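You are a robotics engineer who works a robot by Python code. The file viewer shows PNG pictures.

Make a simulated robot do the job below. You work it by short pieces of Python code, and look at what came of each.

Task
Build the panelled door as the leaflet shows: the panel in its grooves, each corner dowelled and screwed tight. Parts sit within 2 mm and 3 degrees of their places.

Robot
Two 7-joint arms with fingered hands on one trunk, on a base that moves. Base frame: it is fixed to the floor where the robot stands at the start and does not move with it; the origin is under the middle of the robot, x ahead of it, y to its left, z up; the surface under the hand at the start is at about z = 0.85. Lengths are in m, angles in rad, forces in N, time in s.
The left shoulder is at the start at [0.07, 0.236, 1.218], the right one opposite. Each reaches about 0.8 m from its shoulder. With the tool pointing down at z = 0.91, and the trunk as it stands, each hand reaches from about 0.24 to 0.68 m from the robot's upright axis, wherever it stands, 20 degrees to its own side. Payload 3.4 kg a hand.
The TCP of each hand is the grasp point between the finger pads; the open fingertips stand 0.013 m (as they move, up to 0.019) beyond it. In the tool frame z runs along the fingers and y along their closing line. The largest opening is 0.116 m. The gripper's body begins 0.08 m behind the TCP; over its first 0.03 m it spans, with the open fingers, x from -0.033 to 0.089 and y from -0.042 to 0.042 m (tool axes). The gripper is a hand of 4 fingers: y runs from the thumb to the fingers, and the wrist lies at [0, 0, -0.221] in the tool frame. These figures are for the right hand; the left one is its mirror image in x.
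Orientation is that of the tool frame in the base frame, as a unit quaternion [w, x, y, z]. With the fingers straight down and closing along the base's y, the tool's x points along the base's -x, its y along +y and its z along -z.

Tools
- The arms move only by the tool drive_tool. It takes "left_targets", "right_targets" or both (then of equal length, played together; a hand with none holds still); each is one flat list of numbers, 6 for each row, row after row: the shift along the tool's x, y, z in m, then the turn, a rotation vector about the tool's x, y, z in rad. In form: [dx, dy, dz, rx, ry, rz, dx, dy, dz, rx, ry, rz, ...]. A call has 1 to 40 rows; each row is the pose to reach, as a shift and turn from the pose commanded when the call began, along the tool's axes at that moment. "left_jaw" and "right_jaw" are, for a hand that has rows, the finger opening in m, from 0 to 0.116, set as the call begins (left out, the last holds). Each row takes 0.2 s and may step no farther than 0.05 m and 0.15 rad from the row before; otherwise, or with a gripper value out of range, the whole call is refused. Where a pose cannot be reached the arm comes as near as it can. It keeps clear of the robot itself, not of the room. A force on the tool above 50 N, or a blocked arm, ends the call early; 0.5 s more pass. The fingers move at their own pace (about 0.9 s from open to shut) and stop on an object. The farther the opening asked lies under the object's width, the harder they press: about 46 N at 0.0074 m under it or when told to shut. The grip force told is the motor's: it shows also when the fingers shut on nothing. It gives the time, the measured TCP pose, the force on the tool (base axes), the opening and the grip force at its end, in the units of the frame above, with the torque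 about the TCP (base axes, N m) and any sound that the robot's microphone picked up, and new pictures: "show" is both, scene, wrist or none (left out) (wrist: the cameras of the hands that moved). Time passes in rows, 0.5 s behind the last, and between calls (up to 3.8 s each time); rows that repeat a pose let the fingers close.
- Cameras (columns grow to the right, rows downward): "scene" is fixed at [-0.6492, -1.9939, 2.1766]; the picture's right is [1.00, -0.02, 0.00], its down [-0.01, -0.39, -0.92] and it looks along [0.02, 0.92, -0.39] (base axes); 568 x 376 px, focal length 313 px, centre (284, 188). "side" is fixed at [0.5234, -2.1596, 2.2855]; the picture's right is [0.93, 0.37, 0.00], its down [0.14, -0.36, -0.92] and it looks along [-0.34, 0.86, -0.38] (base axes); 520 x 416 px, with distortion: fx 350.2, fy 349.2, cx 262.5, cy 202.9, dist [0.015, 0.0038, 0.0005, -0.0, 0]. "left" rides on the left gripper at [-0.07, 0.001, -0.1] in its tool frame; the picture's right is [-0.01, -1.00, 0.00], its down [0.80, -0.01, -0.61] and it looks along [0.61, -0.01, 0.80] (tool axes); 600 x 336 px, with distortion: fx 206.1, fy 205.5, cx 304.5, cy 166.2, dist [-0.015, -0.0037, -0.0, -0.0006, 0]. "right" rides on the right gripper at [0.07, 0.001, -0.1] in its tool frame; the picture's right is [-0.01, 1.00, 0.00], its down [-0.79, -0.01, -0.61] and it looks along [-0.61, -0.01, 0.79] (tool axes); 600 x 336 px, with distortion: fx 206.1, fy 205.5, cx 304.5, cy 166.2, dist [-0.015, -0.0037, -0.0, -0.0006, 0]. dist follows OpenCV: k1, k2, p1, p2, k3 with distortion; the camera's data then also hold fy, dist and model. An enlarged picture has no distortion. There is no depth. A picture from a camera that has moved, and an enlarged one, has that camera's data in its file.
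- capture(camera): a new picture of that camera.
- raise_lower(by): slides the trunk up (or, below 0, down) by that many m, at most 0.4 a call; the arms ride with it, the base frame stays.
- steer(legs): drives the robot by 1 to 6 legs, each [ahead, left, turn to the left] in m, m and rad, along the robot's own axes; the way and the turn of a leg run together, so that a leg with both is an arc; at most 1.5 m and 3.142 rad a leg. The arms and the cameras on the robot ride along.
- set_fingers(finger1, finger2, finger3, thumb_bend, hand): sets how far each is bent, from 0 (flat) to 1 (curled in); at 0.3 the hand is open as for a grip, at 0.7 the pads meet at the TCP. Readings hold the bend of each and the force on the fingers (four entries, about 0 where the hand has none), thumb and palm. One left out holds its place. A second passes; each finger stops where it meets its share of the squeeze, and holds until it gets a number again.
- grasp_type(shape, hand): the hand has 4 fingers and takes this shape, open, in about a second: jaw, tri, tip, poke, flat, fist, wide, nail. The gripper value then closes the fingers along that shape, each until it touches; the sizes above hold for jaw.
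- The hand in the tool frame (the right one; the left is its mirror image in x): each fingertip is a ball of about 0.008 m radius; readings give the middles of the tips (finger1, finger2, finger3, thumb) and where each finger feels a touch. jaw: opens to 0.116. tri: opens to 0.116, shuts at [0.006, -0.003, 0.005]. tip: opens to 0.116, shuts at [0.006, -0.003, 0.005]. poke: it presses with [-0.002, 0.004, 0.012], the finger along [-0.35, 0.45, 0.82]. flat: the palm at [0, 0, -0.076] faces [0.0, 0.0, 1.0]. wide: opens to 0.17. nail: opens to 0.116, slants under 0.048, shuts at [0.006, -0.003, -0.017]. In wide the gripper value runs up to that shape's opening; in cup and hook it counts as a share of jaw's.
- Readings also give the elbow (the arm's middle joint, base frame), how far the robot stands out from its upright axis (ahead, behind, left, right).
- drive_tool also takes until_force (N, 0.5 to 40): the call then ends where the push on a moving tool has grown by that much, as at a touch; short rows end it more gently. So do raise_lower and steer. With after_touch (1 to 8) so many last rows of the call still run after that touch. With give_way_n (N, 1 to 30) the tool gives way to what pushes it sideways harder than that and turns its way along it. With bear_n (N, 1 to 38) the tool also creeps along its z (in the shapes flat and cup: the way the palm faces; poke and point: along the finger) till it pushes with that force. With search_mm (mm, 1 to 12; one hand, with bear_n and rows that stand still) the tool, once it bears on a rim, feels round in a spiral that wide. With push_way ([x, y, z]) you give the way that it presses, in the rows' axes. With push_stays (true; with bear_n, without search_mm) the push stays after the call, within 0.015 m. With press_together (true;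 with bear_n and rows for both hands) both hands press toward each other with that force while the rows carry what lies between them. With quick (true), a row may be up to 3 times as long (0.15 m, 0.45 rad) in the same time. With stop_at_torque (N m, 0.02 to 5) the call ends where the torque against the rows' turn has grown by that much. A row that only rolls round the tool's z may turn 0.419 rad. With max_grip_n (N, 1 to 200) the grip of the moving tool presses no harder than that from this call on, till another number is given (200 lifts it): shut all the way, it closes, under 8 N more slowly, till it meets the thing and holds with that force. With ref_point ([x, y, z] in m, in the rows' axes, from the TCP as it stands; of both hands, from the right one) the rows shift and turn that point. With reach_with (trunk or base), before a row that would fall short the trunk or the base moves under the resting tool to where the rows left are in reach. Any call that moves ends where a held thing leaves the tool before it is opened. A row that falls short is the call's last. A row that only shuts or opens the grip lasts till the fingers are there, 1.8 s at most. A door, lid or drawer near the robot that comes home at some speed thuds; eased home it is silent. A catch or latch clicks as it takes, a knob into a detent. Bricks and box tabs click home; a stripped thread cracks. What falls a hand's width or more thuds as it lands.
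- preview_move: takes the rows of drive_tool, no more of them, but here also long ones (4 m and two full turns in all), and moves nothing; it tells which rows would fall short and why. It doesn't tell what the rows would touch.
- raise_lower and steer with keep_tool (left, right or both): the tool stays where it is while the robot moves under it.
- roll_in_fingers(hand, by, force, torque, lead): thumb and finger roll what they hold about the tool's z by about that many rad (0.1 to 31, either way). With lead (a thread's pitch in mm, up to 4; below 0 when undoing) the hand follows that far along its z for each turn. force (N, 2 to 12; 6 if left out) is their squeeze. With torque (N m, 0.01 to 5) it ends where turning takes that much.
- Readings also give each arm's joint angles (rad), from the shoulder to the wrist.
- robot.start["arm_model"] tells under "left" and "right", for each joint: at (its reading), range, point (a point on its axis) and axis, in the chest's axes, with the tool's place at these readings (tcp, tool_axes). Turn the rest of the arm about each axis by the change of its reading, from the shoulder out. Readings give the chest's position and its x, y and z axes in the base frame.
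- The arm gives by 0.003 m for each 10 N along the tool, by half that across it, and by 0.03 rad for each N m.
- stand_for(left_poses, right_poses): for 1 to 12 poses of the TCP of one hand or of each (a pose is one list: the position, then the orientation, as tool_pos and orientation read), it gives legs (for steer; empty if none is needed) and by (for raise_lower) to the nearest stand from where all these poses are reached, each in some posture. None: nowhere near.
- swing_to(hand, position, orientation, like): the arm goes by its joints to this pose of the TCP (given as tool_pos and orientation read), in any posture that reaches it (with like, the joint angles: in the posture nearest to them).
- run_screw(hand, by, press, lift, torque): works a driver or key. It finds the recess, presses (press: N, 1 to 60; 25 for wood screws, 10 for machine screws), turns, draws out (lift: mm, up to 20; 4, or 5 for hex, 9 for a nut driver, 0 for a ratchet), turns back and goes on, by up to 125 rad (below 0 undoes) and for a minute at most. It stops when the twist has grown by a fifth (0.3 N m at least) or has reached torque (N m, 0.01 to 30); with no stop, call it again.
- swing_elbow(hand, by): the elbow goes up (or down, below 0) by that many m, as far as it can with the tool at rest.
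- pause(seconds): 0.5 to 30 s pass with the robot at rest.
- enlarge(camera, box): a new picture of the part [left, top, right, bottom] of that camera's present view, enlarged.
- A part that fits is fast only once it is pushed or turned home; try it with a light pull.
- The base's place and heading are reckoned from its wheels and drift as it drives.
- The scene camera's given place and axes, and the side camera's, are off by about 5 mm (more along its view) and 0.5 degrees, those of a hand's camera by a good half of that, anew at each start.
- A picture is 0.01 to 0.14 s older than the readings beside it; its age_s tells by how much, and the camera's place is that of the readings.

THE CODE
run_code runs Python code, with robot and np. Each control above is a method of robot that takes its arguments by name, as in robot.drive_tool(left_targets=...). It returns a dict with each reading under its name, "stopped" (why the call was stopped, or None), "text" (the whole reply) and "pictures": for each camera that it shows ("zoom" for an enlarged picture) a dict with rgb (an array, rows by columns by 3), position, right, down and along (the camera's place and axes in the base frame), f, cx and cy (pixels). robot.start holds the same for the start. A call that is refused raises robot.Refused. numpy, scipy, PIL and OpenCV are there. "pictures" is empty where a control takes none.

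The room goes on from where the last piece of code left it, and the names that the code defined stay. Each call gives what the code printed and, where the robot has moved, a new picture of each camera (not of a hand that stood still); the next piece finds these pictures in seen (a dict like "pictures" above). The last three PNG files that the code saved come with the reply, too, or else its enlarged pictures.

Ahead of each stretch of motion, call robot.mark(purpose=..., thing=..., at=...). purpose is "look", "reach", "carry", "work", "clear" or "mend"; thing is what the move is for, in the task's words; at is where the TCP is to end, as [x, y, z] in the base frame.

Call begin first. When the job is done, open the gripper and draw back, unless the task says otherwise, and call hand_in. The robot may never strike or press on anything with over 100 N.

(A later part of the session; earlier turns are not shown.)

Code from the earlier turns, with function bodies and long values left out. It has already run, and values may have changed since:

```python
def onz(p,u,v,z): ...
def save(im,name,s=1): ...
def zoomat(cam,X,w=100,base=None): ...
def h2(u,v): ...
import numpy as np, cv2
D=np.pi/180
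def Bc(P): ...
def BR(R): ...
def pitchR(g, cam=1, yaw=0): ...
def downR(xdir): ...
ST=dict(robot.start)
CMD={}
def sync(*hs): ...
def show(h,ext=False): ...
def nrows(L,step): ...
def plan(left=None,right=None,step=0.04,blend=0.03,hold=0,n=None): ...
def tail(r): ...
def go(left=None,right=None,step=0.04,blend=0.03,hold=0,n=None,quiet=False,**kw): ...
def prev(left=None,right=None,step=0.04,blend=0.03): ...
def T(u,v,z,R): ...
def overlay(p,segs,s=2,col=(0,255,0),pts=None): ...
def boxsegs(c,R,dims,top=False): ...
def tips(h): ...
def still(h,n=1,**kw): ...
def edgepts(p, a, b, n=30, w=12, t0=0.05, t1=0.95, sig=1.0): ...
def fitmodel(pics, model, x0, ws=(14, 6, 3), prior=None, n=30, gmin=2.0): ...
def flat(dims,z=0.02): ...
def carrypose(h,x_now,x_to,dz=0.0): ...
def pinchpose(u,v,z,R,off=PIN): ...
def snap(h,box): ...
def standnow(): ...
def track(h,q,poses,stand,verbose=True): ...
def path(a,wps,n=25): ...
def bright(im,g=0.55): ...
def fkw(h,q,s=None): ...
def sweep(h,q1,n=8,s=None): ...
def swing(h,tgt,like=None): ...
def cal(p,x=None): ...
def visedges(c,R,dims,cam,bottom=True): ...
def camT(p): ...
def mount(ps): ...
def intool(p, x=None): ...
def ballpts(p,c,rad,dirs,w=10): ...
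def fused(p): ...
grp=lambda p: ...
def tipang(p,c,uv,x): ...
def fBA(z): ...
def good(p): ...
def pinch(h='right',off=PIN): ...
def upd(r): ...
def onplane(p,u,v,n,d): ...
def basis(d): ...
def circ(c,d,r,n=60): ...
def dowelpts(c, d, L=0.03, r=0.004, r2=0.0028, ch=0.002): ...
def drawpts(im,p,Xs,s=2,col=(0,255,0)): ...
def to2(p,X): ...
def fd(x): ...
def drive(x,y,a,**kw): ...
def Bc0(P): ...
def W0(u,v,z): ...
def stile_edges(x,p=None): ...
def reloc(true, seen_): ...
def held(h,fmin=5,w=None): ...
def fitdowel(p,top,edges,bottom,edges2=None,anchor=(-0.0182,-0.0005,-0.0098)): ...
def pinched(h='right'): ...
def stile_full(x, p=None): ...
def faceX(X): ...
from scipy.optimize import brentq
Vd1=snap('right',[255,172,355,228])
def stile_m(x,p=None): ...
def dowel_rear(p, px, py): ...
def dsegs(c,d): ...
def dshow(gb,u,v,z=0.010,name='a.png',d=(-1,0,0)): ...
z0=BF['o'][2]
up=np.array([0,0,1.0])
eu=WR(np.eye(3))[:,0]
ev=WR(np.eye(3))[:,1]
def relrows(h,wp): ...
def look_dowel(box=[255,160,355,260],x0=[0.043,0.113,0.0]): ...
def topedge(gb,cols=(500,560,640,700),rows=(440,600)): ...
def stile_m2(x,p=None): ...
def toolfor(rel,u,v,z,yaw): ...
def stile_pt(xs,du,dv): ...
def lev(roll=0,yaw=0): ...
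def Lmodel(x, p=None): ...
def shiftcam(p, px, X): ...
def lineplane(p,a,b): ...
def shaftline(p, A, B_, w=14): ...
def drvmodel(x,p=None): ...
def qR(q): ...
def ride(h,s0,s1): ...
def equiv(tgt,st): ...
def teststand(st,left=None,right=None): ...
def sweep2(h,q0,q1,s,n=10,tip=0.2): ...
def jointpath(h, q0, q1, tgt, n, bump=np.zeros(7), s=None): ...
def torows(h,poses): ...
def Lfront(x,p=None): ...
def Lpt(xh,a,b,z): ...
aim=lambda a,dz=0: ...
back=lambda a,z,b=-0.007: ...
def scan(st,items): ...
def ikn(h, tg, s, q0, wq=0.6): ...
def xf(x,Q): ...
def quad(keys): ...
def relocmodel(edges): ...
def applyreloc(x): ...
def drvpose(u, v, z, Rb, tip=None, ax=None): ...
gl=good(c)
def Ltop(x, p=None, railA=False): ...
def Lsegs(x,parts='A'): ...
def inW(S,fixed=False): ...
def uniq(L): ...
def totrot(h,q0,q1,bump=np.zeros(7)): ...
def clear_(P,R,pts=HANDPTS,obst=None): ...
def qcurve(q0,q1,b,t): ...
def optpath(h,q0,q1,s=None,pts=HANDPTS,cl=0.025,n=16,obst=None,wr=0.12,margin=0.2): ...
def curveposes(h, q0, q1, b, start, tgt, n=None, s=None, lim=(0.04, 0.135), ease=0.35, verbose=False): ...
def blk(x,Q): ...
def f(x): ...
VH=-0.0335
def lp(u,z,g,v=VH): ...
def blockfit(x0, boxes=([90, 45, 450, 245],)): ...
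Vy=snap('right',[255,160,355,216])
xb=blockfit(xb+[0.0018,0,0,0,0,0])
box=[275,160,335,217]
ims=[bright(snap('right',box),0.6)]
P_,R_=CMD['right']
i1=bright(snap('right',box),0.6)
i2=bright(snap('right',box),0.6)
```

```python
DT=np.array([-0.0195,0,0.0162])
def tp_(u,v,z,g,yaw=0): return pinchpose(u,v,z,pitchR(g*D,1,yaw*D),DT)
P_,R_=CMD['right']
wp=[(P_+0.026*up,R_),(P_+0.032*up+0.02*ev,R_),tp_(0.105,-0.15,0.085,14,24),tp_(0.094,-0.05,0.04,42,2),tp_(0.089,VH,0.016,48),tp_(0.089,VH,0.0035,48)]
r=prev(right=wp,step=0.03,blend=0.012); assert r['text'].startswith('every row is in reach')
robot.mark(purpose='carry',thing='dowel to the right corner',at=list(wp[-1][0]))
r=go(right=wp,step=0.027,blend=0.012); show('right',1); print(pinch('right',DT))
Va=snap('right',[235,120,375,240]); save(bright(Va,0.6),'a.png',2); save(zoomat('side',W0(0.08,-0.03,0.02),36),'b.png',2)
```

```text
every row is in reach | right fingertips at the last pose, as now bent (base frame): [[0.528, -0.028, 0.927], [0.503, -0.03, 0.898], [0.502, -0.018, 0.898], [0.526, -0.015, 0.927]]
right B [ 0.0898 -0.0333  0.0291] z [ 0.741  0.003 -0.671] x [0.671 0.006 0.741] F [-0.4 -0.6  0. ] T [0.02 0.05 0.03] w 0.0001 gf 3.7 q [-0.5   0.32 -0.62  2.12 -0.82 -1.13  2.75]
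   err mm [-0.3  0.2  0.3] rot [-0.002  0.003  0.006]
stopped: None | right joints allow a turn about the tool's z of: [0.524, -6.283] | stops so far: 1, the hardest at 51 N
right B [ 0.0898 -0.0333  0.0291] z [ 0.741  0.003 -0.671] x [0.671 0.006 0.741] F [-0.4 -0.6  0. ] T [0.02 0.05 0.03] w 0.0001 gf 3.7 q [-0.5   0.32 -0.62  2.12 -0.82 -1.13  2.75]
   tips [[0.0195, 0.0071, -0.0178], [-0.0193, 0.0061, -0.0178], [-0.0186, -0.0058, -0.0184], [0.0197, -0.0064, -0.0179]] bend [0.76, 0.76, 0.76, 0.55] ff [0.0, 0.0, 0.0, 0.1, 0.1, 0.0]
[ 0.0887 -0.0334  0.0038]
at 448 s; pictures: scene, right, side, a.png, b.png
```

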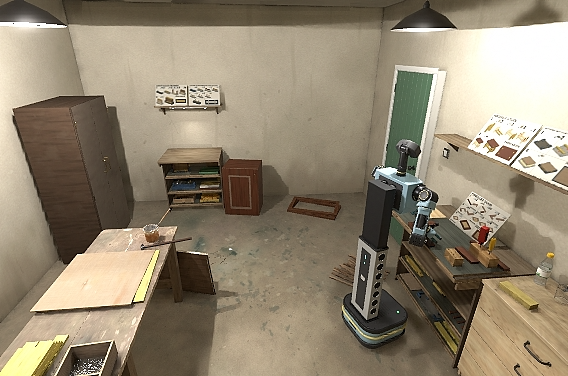

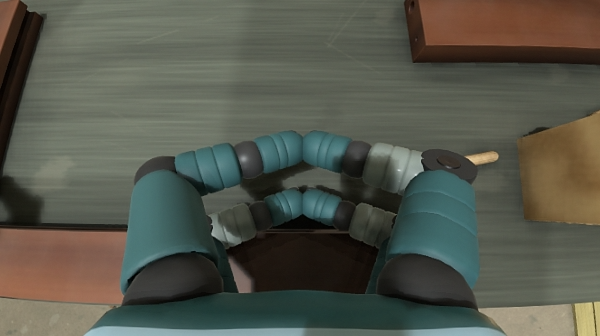

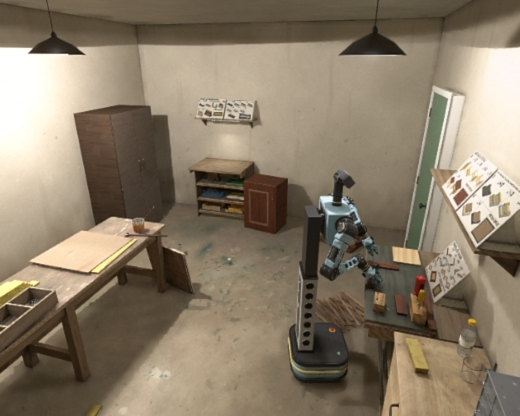

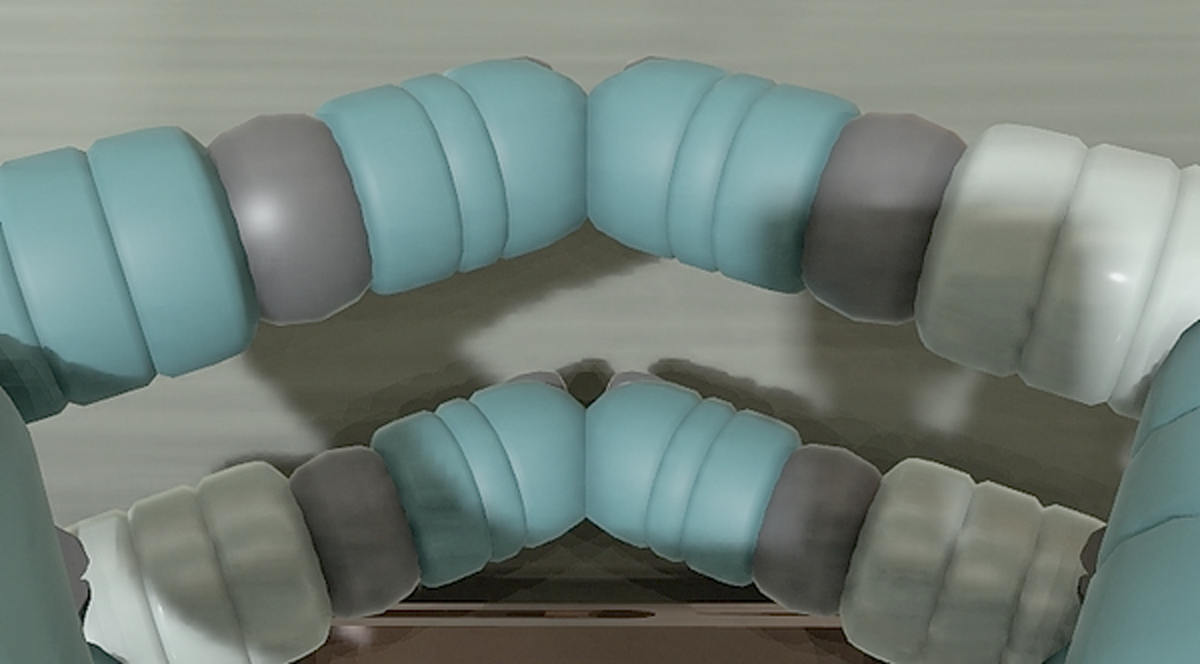

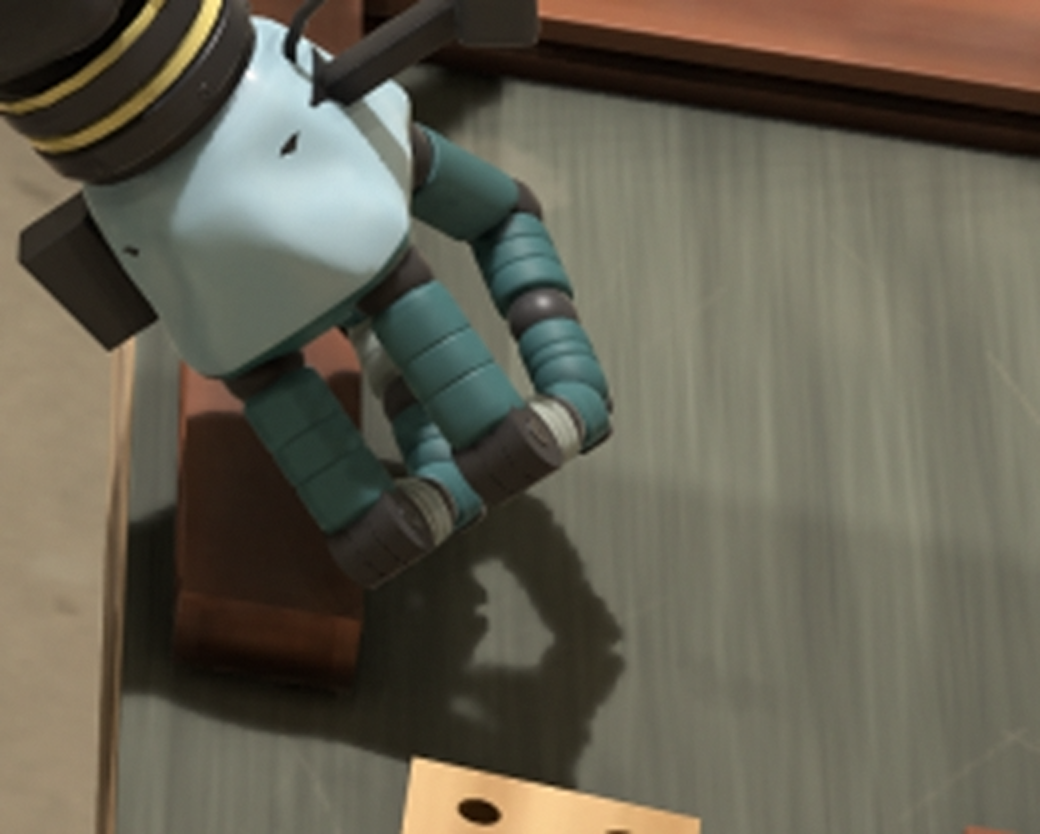

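```python
Vz=snap('right',[440,110,580,200]); save(bright(Vz,0.7),'a.png',2)
a=zoomat('side',W0(0.1,-0.17,0.02),60); b=zoomat('scene',W0(0.1,-0.17,0.02),60); save(a,'b.png',2); save(b,'c.png',2); print(r['text'][-300:])
```

```text
unk travel left (down, up): [-0.841, 0.099]
robot x, y, heading: [0.1395, -0.0182, 0.414]
stands out: [0.419, 0.263, 0.496, 0.373]
chest position: [0.1421, -0.0119, 1.3326]
chest axes: [[0.9168, 0.3994, -0.0011], [-0.3994, 0.9168, -0.0004], [0.0008, 0.0007, 1.0]]
stops so far: 1, the hardest at 51 N
at 448 s; pictures: a.png, b.png, c.png
```

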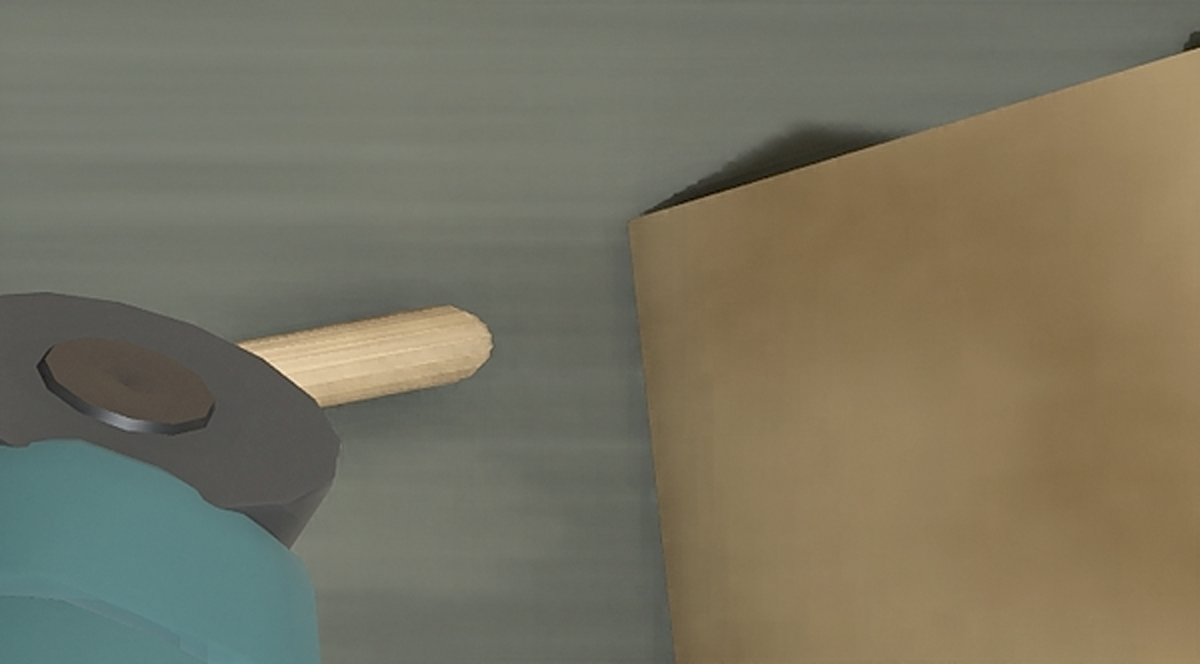

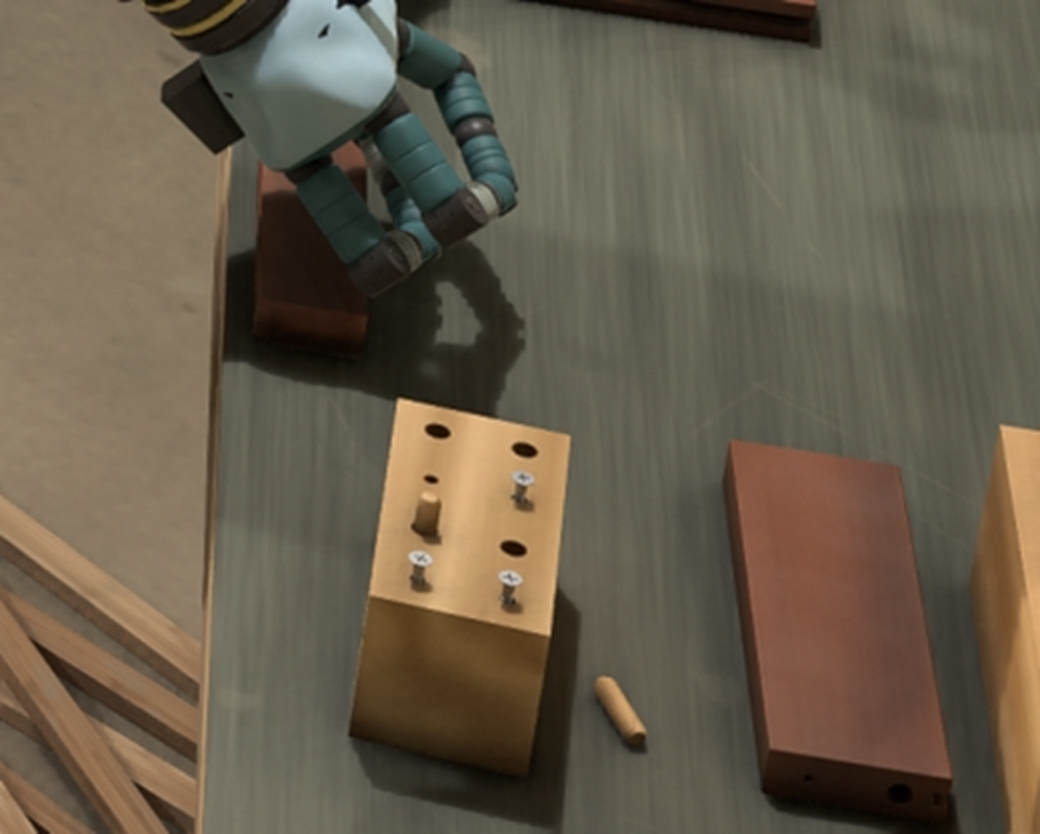

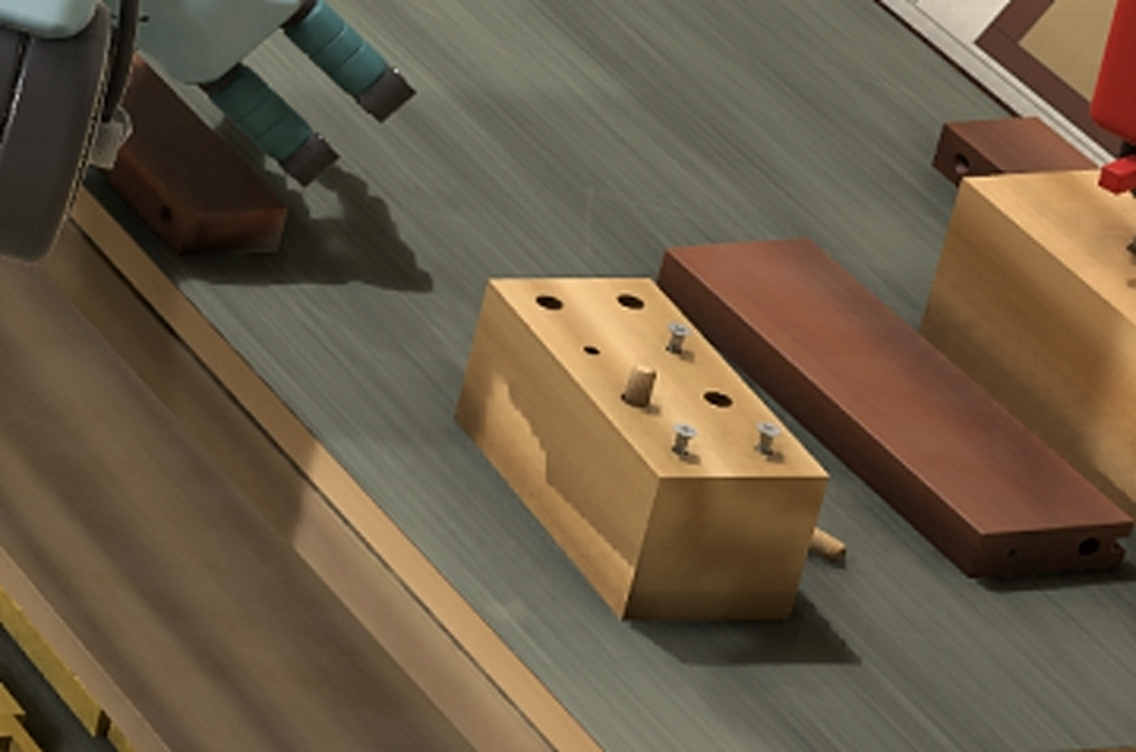

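```python
gz=good(Vz); e1=Bc(onz(gz,*h2(484,340),z0+0.004)); e2=Bc(onz(gz,*h2(280,376),z0+0.004)); dd=(e2-e1)/np.linalg.norm(e2-e1); ya=np.arctan2(dd[1],dd[0]); print(e1,e2,np.degrees(ya),'block corner',Bc(onz(gz,*h2(628,221),z0)))
pp=e1+0.0215*dd; Rd=downR(ya); print(pp)
P_,R_=CMD['right']
NL=np.array([-0.019,0,-0.0085])
wp=[(P_+0.02*up+0.005*eu,R_),pinchpose(0.095,-0.09,0.04,pitchR(15*D,1,50*D),NL),pinchpose(pp[0],pp[1]+0.004,0.025,Rd,NL),pinchpose(pp[0],pp[1],0.013,Rd,NL)]
r=prev(right=wp,step=0.04,blend=0.02); assert r['text'].startswith('every row is in reach')
robot.mark(purpose='mend',thing='dowel that slipped onto the board',at=list(pinchpose(pp[0],pp[1],0,Rd,NL)[0]))
r=go(right=wp,step=0.04,blend=0.02,right_jaw=0.018,max_grip_n=11); show('right',1)
Va=snap('right',[255,160,355,226]); ga=good(Va); save(bright(Va,0.6),'a.png',2)
```

```text
[ 0.0993 -0.1752  0.004 ] [ 0.0954 -0.1537  0.004 ] 100.21403556805657 block corner [ 0.1135 -0.1967  0.    ]
[ 0.0955 -0.1541  0.004 ]
every row is in reach | right fingertips at the last pose, as now bent (base frame): [[0.542, -0.102, 0.894], [0.552, -0.139, 0.894], [0.54, -0.142, 0.894], [0.529, -0.106, 0.894]]
right B [ 0.0901 -0.1393  0.0049] z [-0.     0.003 -1.   ] x [-0.18   0.984  0.003] F [-0.4  0.3 -0.2] T [-0.01 -0.02  0.  ] w 0.018 gf 0.0 q [ 0.03  0.99 -0.66  2.07  0.76 -1.4   0.91]
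   err mm [-2.  -3.9  0.4] rot [0.003 0.    0.003]
stopped: None | right joints allow a turn about the tool's z of: [2.967, -4.014] | stops so far: 1, the hardest at 51 N
right B [ 0.0901 -0.1393  0.0049] z [-0.     0.003 -1.   ] x [-0.18   0.984  0.003] F [-0.4  0.3 -0.2] T [-0.01 -0.02  0.  ] w 0.018 gf 0.0 q [ 0.03  0.99 -0.66  2.07  0.76 -1.4   0.91]
   tips [[0.0186, 0.0162, -0.0177], [-0.0192, 0.0172, -0.0177], [-0.0193, -0.0166, -0.0176], [0.0197, -0.0166, -0.0172]] bend [0.7, 0.7, 0.69, 0.48] ff [0.1, 0.0, 0.0, 0.1, 0.1, 0.1]
at 453 s; pictures: scene, right, side, a.png
```

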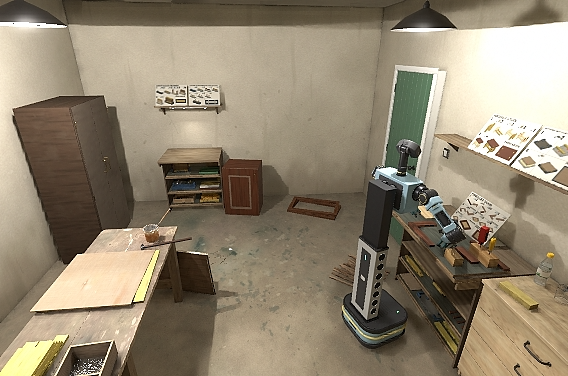

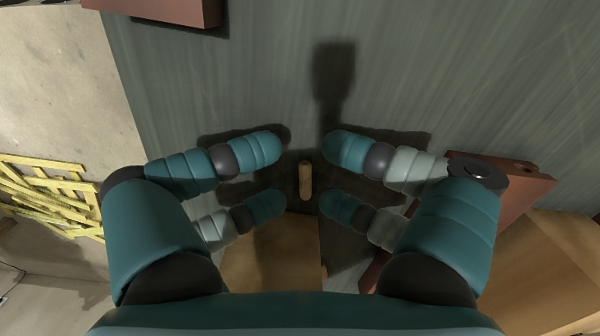

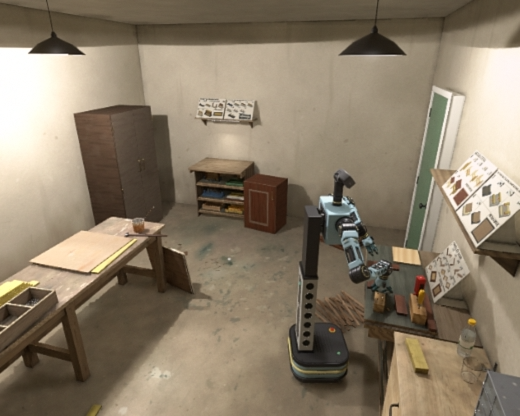

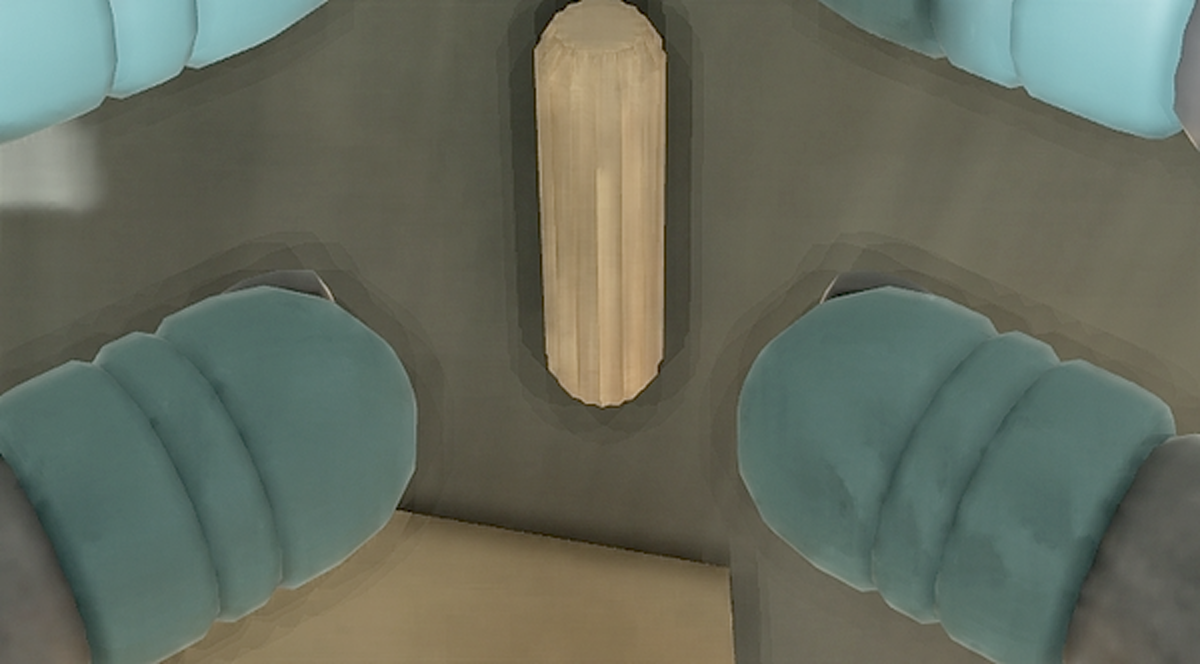

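```python
ta=intool(Va); zb=0.0049
re=onplane(ta,*h2(600,26),np.array([0,0,1.]),zb-0.004); fe=onplane(ta,*h2(605,405),np.array([0,0,1.]),zb-0.0062); print(re,fe)
P_,R_=CMD['right']; dl=np.array([re[0]+0.0095,(re[1]+fe[1])/2-0.0001,0.0]); print(dl)
r=go(right=[(P_+R_@(dl+[0,0,0.005]),R_),(P_+R_@(dl+[0,0,0.0165]),R_)],step=0.005,blend=0.003,until_force=2.5); print(ST['right_finger forces'],ST.get('right_touch'))
Vb=snap('right',[255,170,355,226]); 
r=still('right',8,right_jaw=0.0,max_grip_n=11,bear_n=1); print(ST.get('right_touch'),ST['right_mean force']); sync('right')
Vc=snap('right',[255,172,355,228]); save(np.hstack([bright(Vb,0.6),bright(Vc,0.6),bright(Vd1,0.6)]),'a.png')
```

```text
[-0.003   0.0014  0.0009] [-0.0339  0.0017 -0.0013]
[0.0065 0.0014 0.    ]
right B [ 0.0921 -0.1295 -0.01  ] z [-0.     0.003 -1.   ] x [-0.18   0.984  0.003] F [ 0.8 -0.4  0.3] T [-0.02  0.    0.01] w 0.018 gf 0.1 q [ 0.04  0.94 -0.69  2.02  0.72 -1.39  0.9 ]
   err mm [-0.3 -0.8  2. ] rot [0.003 0.    0.003]
stopped: stopped in row 6 (right hand): the force on the tool changed by as much as was asked; the commanded pose now lies on the row's line, as far along as the tool got | right joints allow a turn about the tool's z of: [2.967, -4.189] | stops so far: 1, the hardest at 51 N | stopped in row 6 (right hand): the force on the tool changed by as much as was asked; the commanded pose now lies on the row's line, as far along as the tool got
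[0.1, 0.6, 0.0, 0.0, 0.0, 0.1] [None, [-0.0199, 0.0135, -0.008], None, None]
right B [ 0.0925 -0.1298 -0.0083] z [-0.     0.003 -1.   ] x [-0.18   0.984  0.003] F [0.3 0.3 3.1] T [-0.07 -0.01 -0.03] w 0.0 gf 11.0 q [ 0.04  0.94 -0.69  2.02  0.72 -1.4   0.91]
   tips [[0.0189, 0.0056, -0.0181], [-0.0184, 0.007, -0.0182], [-0.0185, -0.0073, -0.0171], [0.0184, -0.0056, -0.019]] bend [0.77, 0.76, 0.76, 0.55] ff [0.1, 8.4, 8.1, 0.0, 0.1, 0.1]
stopped: None | right joints allow a turn about the tool's z of: [2.967, -4.189] | stops so far: 1, the hardest at 51 N
[None, [-0.0184, 0.0035, -0.0109], [-0.0166, -0.0026, -0.0112], None] [0.11, -0.39, 2.03]
at 457 s; pictures: scene, right, side, a.png
```

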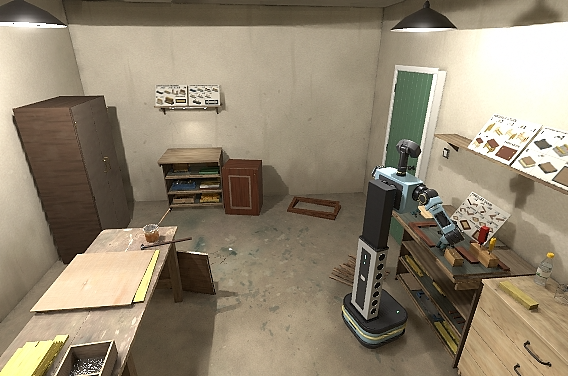

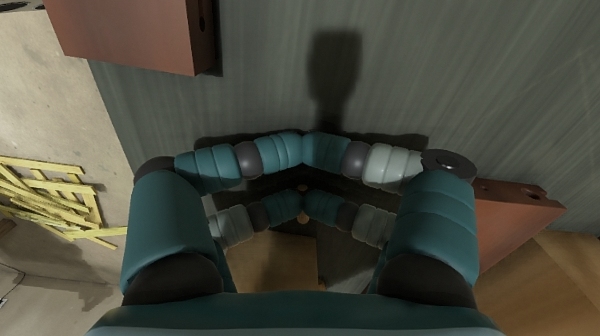

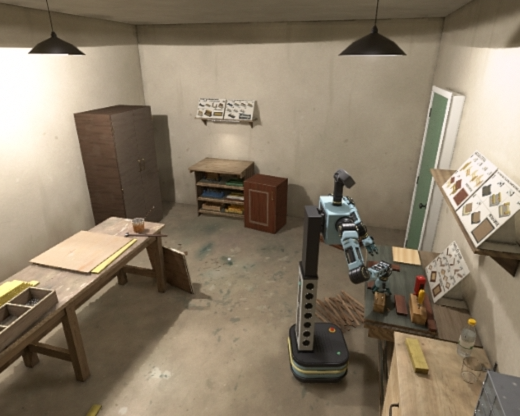

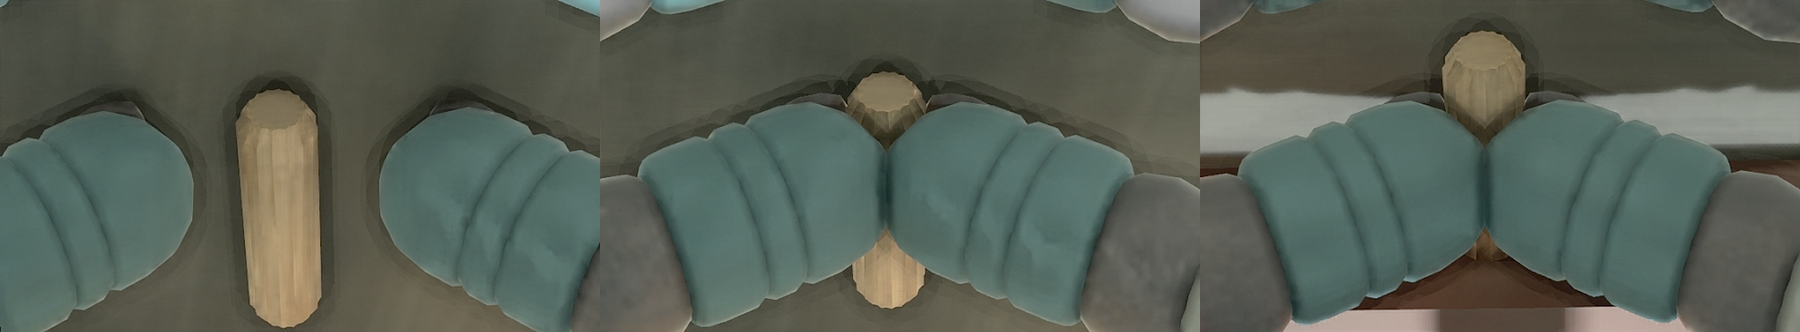

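```python
FNG=np.array([[x,sy*y,z,r_] for x in(-0.019,0.019) for sy in(-1,1) for y,z,r_ in((0.007,-0.018,0.009),(0.017,-0.0225,0.009),(0.027,-0.027,0.009),(0.04,-0.033,0.0095),(0.053,-0.040,0.0125),(0.04,-0.065,0.012))]+[[-0.042,0,-0.011,0.004]])
OB2={'stile':(0.007,0.048,-0.08,0.27,0.02),'block':(0.048,0.114,-0.315,-0.19,0.061),'railA':(0.178,0.243,-0.3,-0.117,0.02)}
def clr(P,R,ob=OB2,F=FNG):
    X=Bc(P+F[:,:3]@R.T); out={}
    for k,(u0,u1,v0,v1,zt) in ob.items():
        d=np.stack([np.maximum(u0-X[:,0],X[:,0]-u1),np.maximum(v0-X[:,1],X[:,1]-v1),X[:,2]-zt],1)
        out[k]=round(float((np.where((d>0).any(1),np.linalg.norm(np.maximum(d,0),axis=1),d.max(1))-F[:,3]).min()),3)
    return out
P_,R_=CMD['right']; p0=Bc(P_+R_@NL); y0=np.arctan2(BR(R_)[1,0],BR(R_)[0,0]); print(p0,np.degrees(y0))
ps=[]
N=9
for i in range(1,N+1):
    t=i/N; e=0.6*t+0.4*(3*t*t-2*t**3)
    ps.append(pinchpose(p0[0]+(0.081-p0[0])*e+0.012*np.sin(np.pi*e),p0[1]+(VH-p0[1])*e,p0[2]+0.0035,downR(y0*(1-e)-0.005),NL))
for P,R in ps: print(Bc(P+R@NL).round(3),clr(P,R))
```

```text
[ 0.0959 -0.1485  0.0001] 100.39029624846108
[ 0.098 -0.139  0.004] {'stile': 0.015, 'block': 0.024, 'railA': 0.019}
[ 0.1   -0.127  0.004] {'stile': 0.004, 'block': 0.036, 'railA': 0.017}
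[ 0.101 -0.114  0.004] {'stile': 0.009, 'block': 0.051, 'railA': 0.017}
[ 0.101 -0.099  0.004] {'stile': 0.005, 'block': 0.057, 'railA': 0.016}
[ 0.099 -0.083  0.004] {'stile': 0.009, 'block': 0.059, 'railA': 0.017}
[ 0.095 -0.068  0.004] {'stile': 0.013, 'block': 0.064, 'railA': 0.023}
[ 0.09  -0.055  0.004] {'stile': 0.016, 'block': 0.073, 'railA': 0.033}
[ 0.085 -0.043  0.004] {'stile': 0.01, 'block': 0.082, 'railA': 0.045}
[ 0.081 -0.034  0.004] {'stile': 0.006, 'block': 0.091, 'railA': 0.056}
at 457 s; pictures: none, as the robot has not moved
```

```python
PF=np.array([0.019,0,0.005]); Rb=pitchR(35*D,1,-1*D)
sync('left'); Pl,Rl=CMD['left']
bs=pinchpose(-0.009,VH,0.0115,Rb,PF)
pl=path(CMD['left'],[pinchpose(-0.025,0.05,0.07,Rb,PF),pinchpose(-0.02,VH+0.005,0.03,Rb,PF),bs],N+2)
pr_=[(P_+0.0035*up,R_)]+ps+[(ps[-1][0]-0.003*up,ps[-1][1])]
rl,rr=torows('left',pl),torows('right',pr_)
r=robot.preview_move(left_targets=rl,right_targets=rr); print(r['text'][:200]); assert r['text'].startswith('every row is in reach')
robot.mark(purpose='carry',thing='dowel to the right corner',at=list(pr_[-1][0]))
r=upd(robot.drive_tool(left_targets=rl,right_targets=rr,left_jaw=0.02,quick=True)); CMD['left']=pl[-1]; CMD['right']=pr_[-1]; print(r['stopped']); show('right',1); show('left',1); print(ST.get('right_touch'))
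Va=snap('right',[255,160,355,260]); ga=good(Va); save(bright(Va,0.6),'a.png',2); Vl=snap('left',[150,60,450,230]); save(bright(Vl,0.8),'b.png',2)
```

```text
left max step 0.028 0.011
right max step 0.014 0.233
every row is in reach
left fingertips at the last pose, as now bent (base frame): [[0.4, -0.056, 0.861], [0.431, -0.053, 0.884], [0.427, -0.008, 0.883], [0.396, -0.01, 0.861]]
right fingertips at the 
None
right B [ 0.0993 -0.0358 -0.0082] z [-0.006 -0.002 -1.   ] x [ 1.    -0.01  -0.006] F [ 0.2 -1.2  1.8] T [-0.    0.06  0.03] w 0.0 gf 10.7 q [ 0.    0.34 -0.48  1.87  0.3  -1.71  2.43]
   tips [[0.0189, 0.0056, -0.0181], [-0.0184, 0.007, -0.0182], [-0.0185, -0.0073, -0.0171], [0.0197, -0.0053, -0.0184]] bend [0.77, 0.76, 0.76, 0.55] ff [0.1, 9.9, 9.3, 0.0, 0.1, 0.1]
left B [-0.0265 -0.0319  0.0077] z [ 0.573 -0.005 -0.82 ] x [ 0.819 -0.013  0.573] F [ 0.4  0.2 -0.6] T [ 0.01 -0.02 -0.01] w 0.0198 gf 0.1 q [ 0.64 -0.04 -1.95  1.7  -0.   -1.56  0.12]
   tips [[-0.0191, 0.0181, 0.0048], [0.019, 0.0181, 0.0055], [0.0191, -0.0179, 0.0051], [-0.0195, -0.0178, 0.0044]] bend [0.63, 0.63, 0.63, 0.63] ff [0.0, 0.0, 0.0, 0.0, 0.1, 0.0]
[None, [-0.018, 0.0034, -0.0111], [-0.0169, -0.0037, -0.0108], None]
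at 463 s; pictures: scene, right, left, side, a.png, b.png
```

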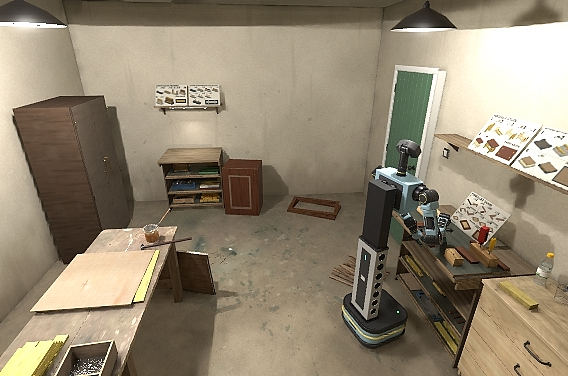

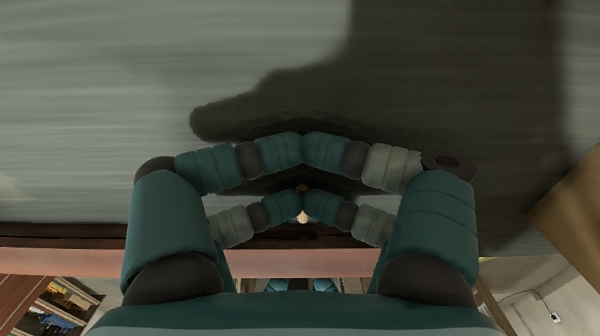

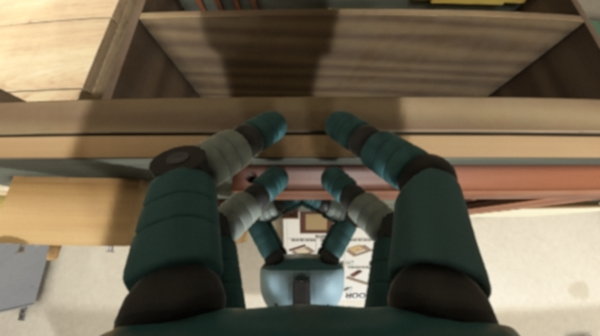

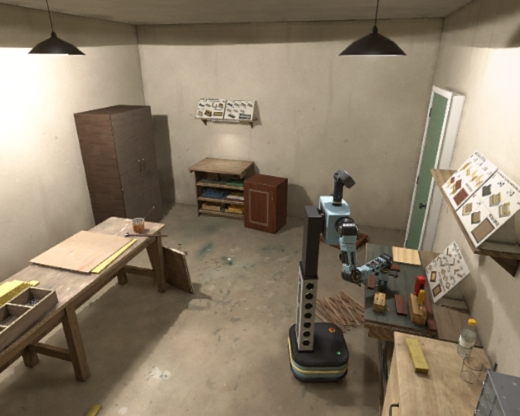

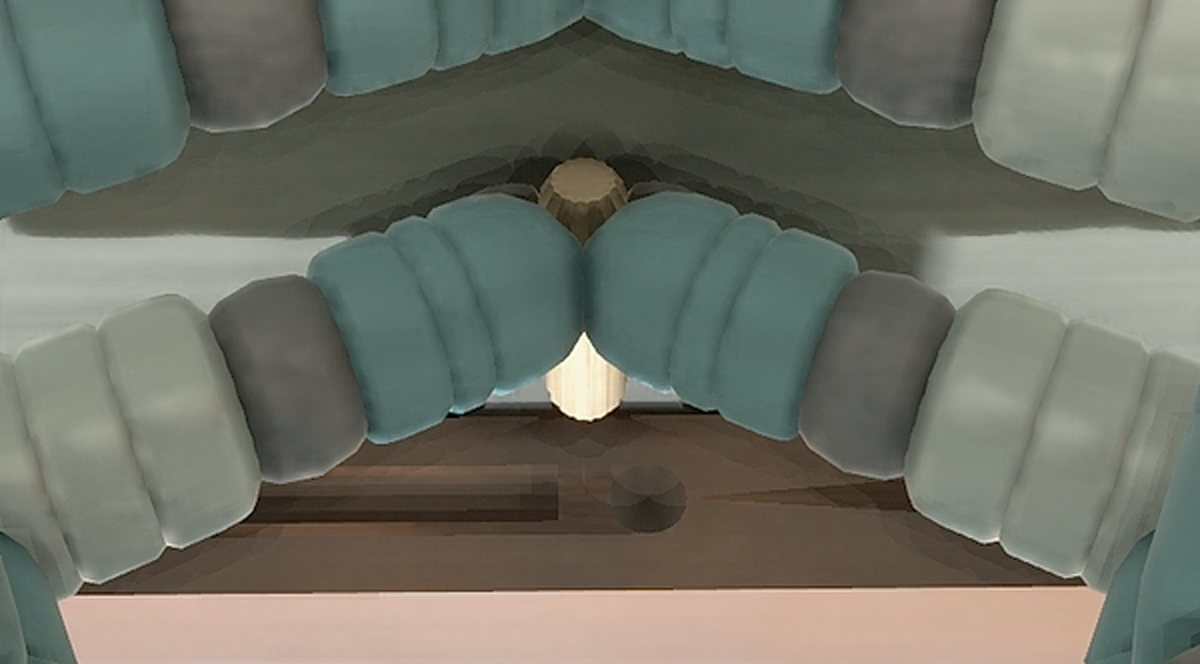

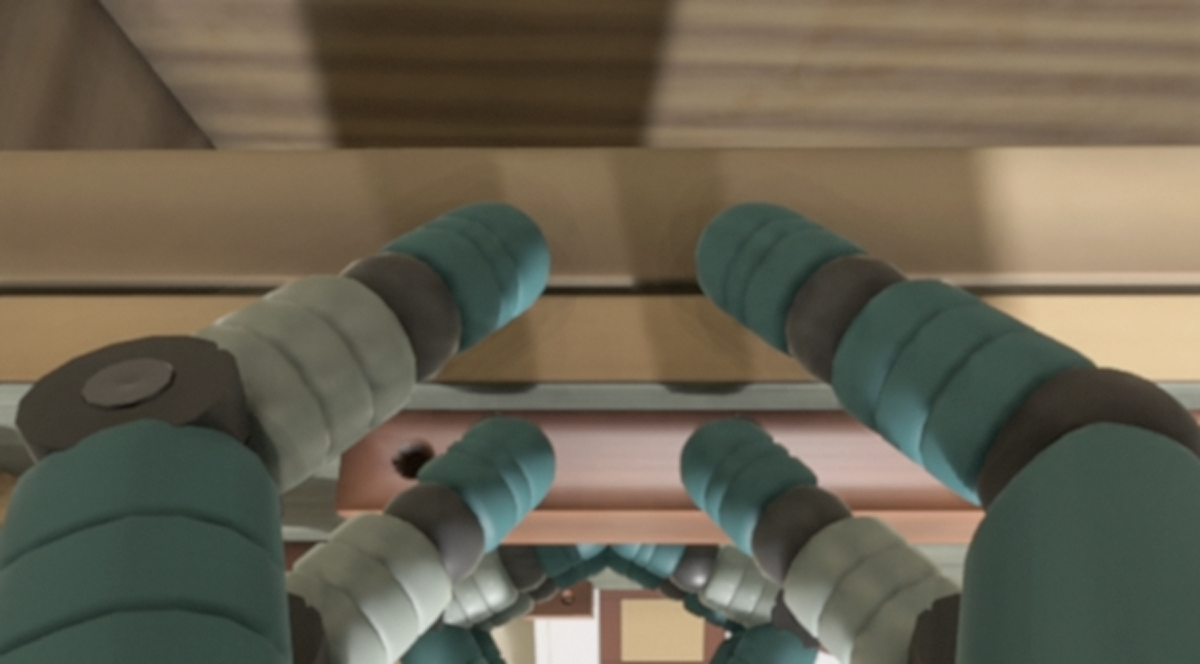

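```python
ta=intool(Va); ez=np.array([0,0,1.]); ex=np.array([1.,0,0])
def facefit(ta,pb,pt,ph):
    X=brentq(lambda X:onplane(ta,*h2(*pb),ex,X)[2]-onplane(ta,*h2(*pt),ex,X)[2]-0.02,-0.12,-0.02)
    return X,onplane(ta,*h2(*pb),ex,X),onplane(ta,*h2(*ph),ex,X)
print(facefit(ta,(648,414),(648,590),(648,498)))
for zb in(-0.0070,-0.0080):
    print('zb',zb,'bottom',onplane(ta,*h2(648,414),ez,zb),'hole',onplane(ta,*h2(648,498),ez,zb-0.01),'top',onplane(ta,*h2(100,594),ez,zb-0.02),onplane(ta,*h2(1080,587),ez,zb-0.02))
    print('  dowel rear',onplane(ta,*h2(584,180),ez,zb-0.004),'front',onplane(ta,*h2(586,421),ez,zb-0.0062))
print('hole B',Bc(onz(ga,*h2(648,498),z0+0.01)))
tl=intool(Vl); gl=good(Vl); print('left: face bottom',Bc(onz(gl,*h2(620,410),z0)),'top',Bc(onz(gl,*h2(620,511),z0+0.02)),'screw hole',Bc(onz(gl,*h2(412,460),z0+0.01)),'board edge',Bc(onz(gl,*h2(620,382),z0)),[Bc(t).round(4) for t in tips('left')])
```

```text
(-0.04696978566271616, array([-0.047 ,  0.0063, -0.0101]), array([-0.047 ,  0.006 , -0.0203]))
zb -0.007 bottom [-0.0511  0.0065 -0.007 ] hole [-0.0518  0.0062 -0.017 ] top [-0.0527 -0.048  -0.027 ] [-0.0519  0.0481 -0.027 ]
  dowel rear [-0.0124 -0.0001 -0.011 ] front [-0.044  -0.0002 -0.0132]
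zb -0.008 bottom [-0.0498  0.0064 -0.008 ] hole [-0.0503  0.0061 -0.018 ] top [-0.051  -0.0473 -0.028 ] [-0.0502  0.0475 -0.028 ]
  dowel rear [-0.0114 -0.     -0.012 ] front [-0.0427 -0.0002 -0.0142]
hole B [ 0.0499 -0.0407  0.01  ]
Traceback (most recent call last):
  File "code217", line 10, in <module>
    tl=intool(Vl); gl=good(Vl); print('left: face bottom',Bc(onz(gl,*h2(620,410),z0)),'top',Bc(onz(gl,*h2(620,511),z0+0.02)),'screw hole',Bc(onz(gl,*h2(412,460),z0+0.01)),'board edge',Bc(onz(gl,*h2(620,382),z0)),[Bc(t).round(4) for t in tips('left')])
  File "code38", line 13, in intool
    t,C=MOUNT[p['hand']]; q=dict(p); q['position']=t; q['right'],q['down'],q['along']=C.T; return cal(q,x)
        ~~~~~^^^^^^^^^^^
KeyError: 'left'
at 463 s; pictures: none, as the robot has not moved
```

```python
gl=good(Vl); print('left: face bottom',Bc(onz(gl,*h2(620,410),z0)),'top',Bc(onz(gl,*h2(620,511),z0+0.02)),'screw hole',Bc(onz(gl,*h2(412,460),z0+0.01)),'board edge',Bc(onz(gl,*h2(620,382),z0)),[Bc(t).round(4) for t in tips('left')])
for dz in(-0.004,-0.002,0.002,0.004): print(dz,Bc(onz(gl,*h2(620,410),z0+dz)),Bc(onz(gl,*h2(620,511),z0+0.02+dz)),Bc(onz(gl,*h2(620,544),z0+0.02+dz)))
print('ball ray',Bc(onplane(gl,*h2(510,463),ev,tips('left')[2]@ev)),Bc(onplane(gl,*h2(725,463),ev,tips('left')[1]@ev)))
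```

```text
left: face bottom [ 0.0052 -0.0304  0.    ] top [ 0.0046 -0.0303  0.02  ] screw hole [ 0.0054 -0.0702  0.01  ] board edge [-0.0107 -0.0303  0.    ] [array([-0.0397, -0.0498, -0.0072]), array([-0.008 , -0.0503,  0.014 ]), array([-0.0077, -0.0143,  0.0145]), array([-0.0397, -0.0139, -0.007 ])]
-0.004 [ 0.0174 -0.0304 -0.004 ] [ 0.0256 -0.0304  0.016 ] [ 0.0732 -0.0304  0.016 ]
-0.002 [ 0.0113 -0.0304 -0.002 ] [ 0.0151 -0.0303  0.018 ] [ 0.0597 -0.0304  0.018 ]
0.002 [-0.001  -0.0304  0.002 ] [-0.006  -0.0303  0.022 ] [ 0.0326 -0.0304  0.022 ]
0.004 [-0.0071 -0.0303  0.004 ] [-0.0165 -0.0303  0.024 ] [ 0.019  -0.0303  0.024 ]
ball ray [-0.254  -0.014   0.0761] [-0.287  -0.05    0.0845]
at 463 s; pictures: none, as the robot has not moved
```

```python
P_,R_=CMD['right']; Pl,Rl=CMD['left']
r=go(right=[(P_+R_@[-0.004,0.0062,0],R_)],left=[(Pl+0.0045*eu-0.005*ev-0.002*up,Rl)],n=2); print(ST['right_finger forces'],ST['left_finger forces'])
Va=snap('right',[255,160,355,260]); ta=intool(Va); save(bright(Va,0.6),'a.png',2)
```

```text
left B [-0.0219 -0.0375  0.0055] z [ 0.573 -0.005 -0.82 ] x [ 0.819 -0.013  0.573] F [-0.   0.5 -0.2] T [ 0.02 -0.01 -0.03] w 0.0198 gf 0.0 q [ 0.64 -0.05 -1.94  1.68  0.   -1.54  0.11]
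   err mm [1.1 0.7 2.8] rot [0.003 0.001 0.004]
right B [ 0.0953 -0.0415 -0.0079] z [-0.006 -0.004 -1.   ] x [ 1.    -0.008 -0.006] F [1.3 1.6 2.5] T [-0.02  0.05 -0.04] w 0.0 gf 11.3 q [-0.02  0.35 -0.47  1.89  0.31 -1.71  2.43]
   err mm [-0.6 -1.7 -0. ] rot [-0.004  0.006 -0.003]
stopped: None | left joints allow a turn about the tool's z of: [1.92, -3.665] | right joints allow a turn about the tool's z of: [1.047, -6.109] | stops so far: 1, the hardest at 51 N
[0.0, 10.0, 10.8, 0.0, 0.0, 0.1] [0.1, 0.0, 0.0, 0.0, 0.0, 0.0]
at 463 s; pictures: scene, right, left, side, a.png
```

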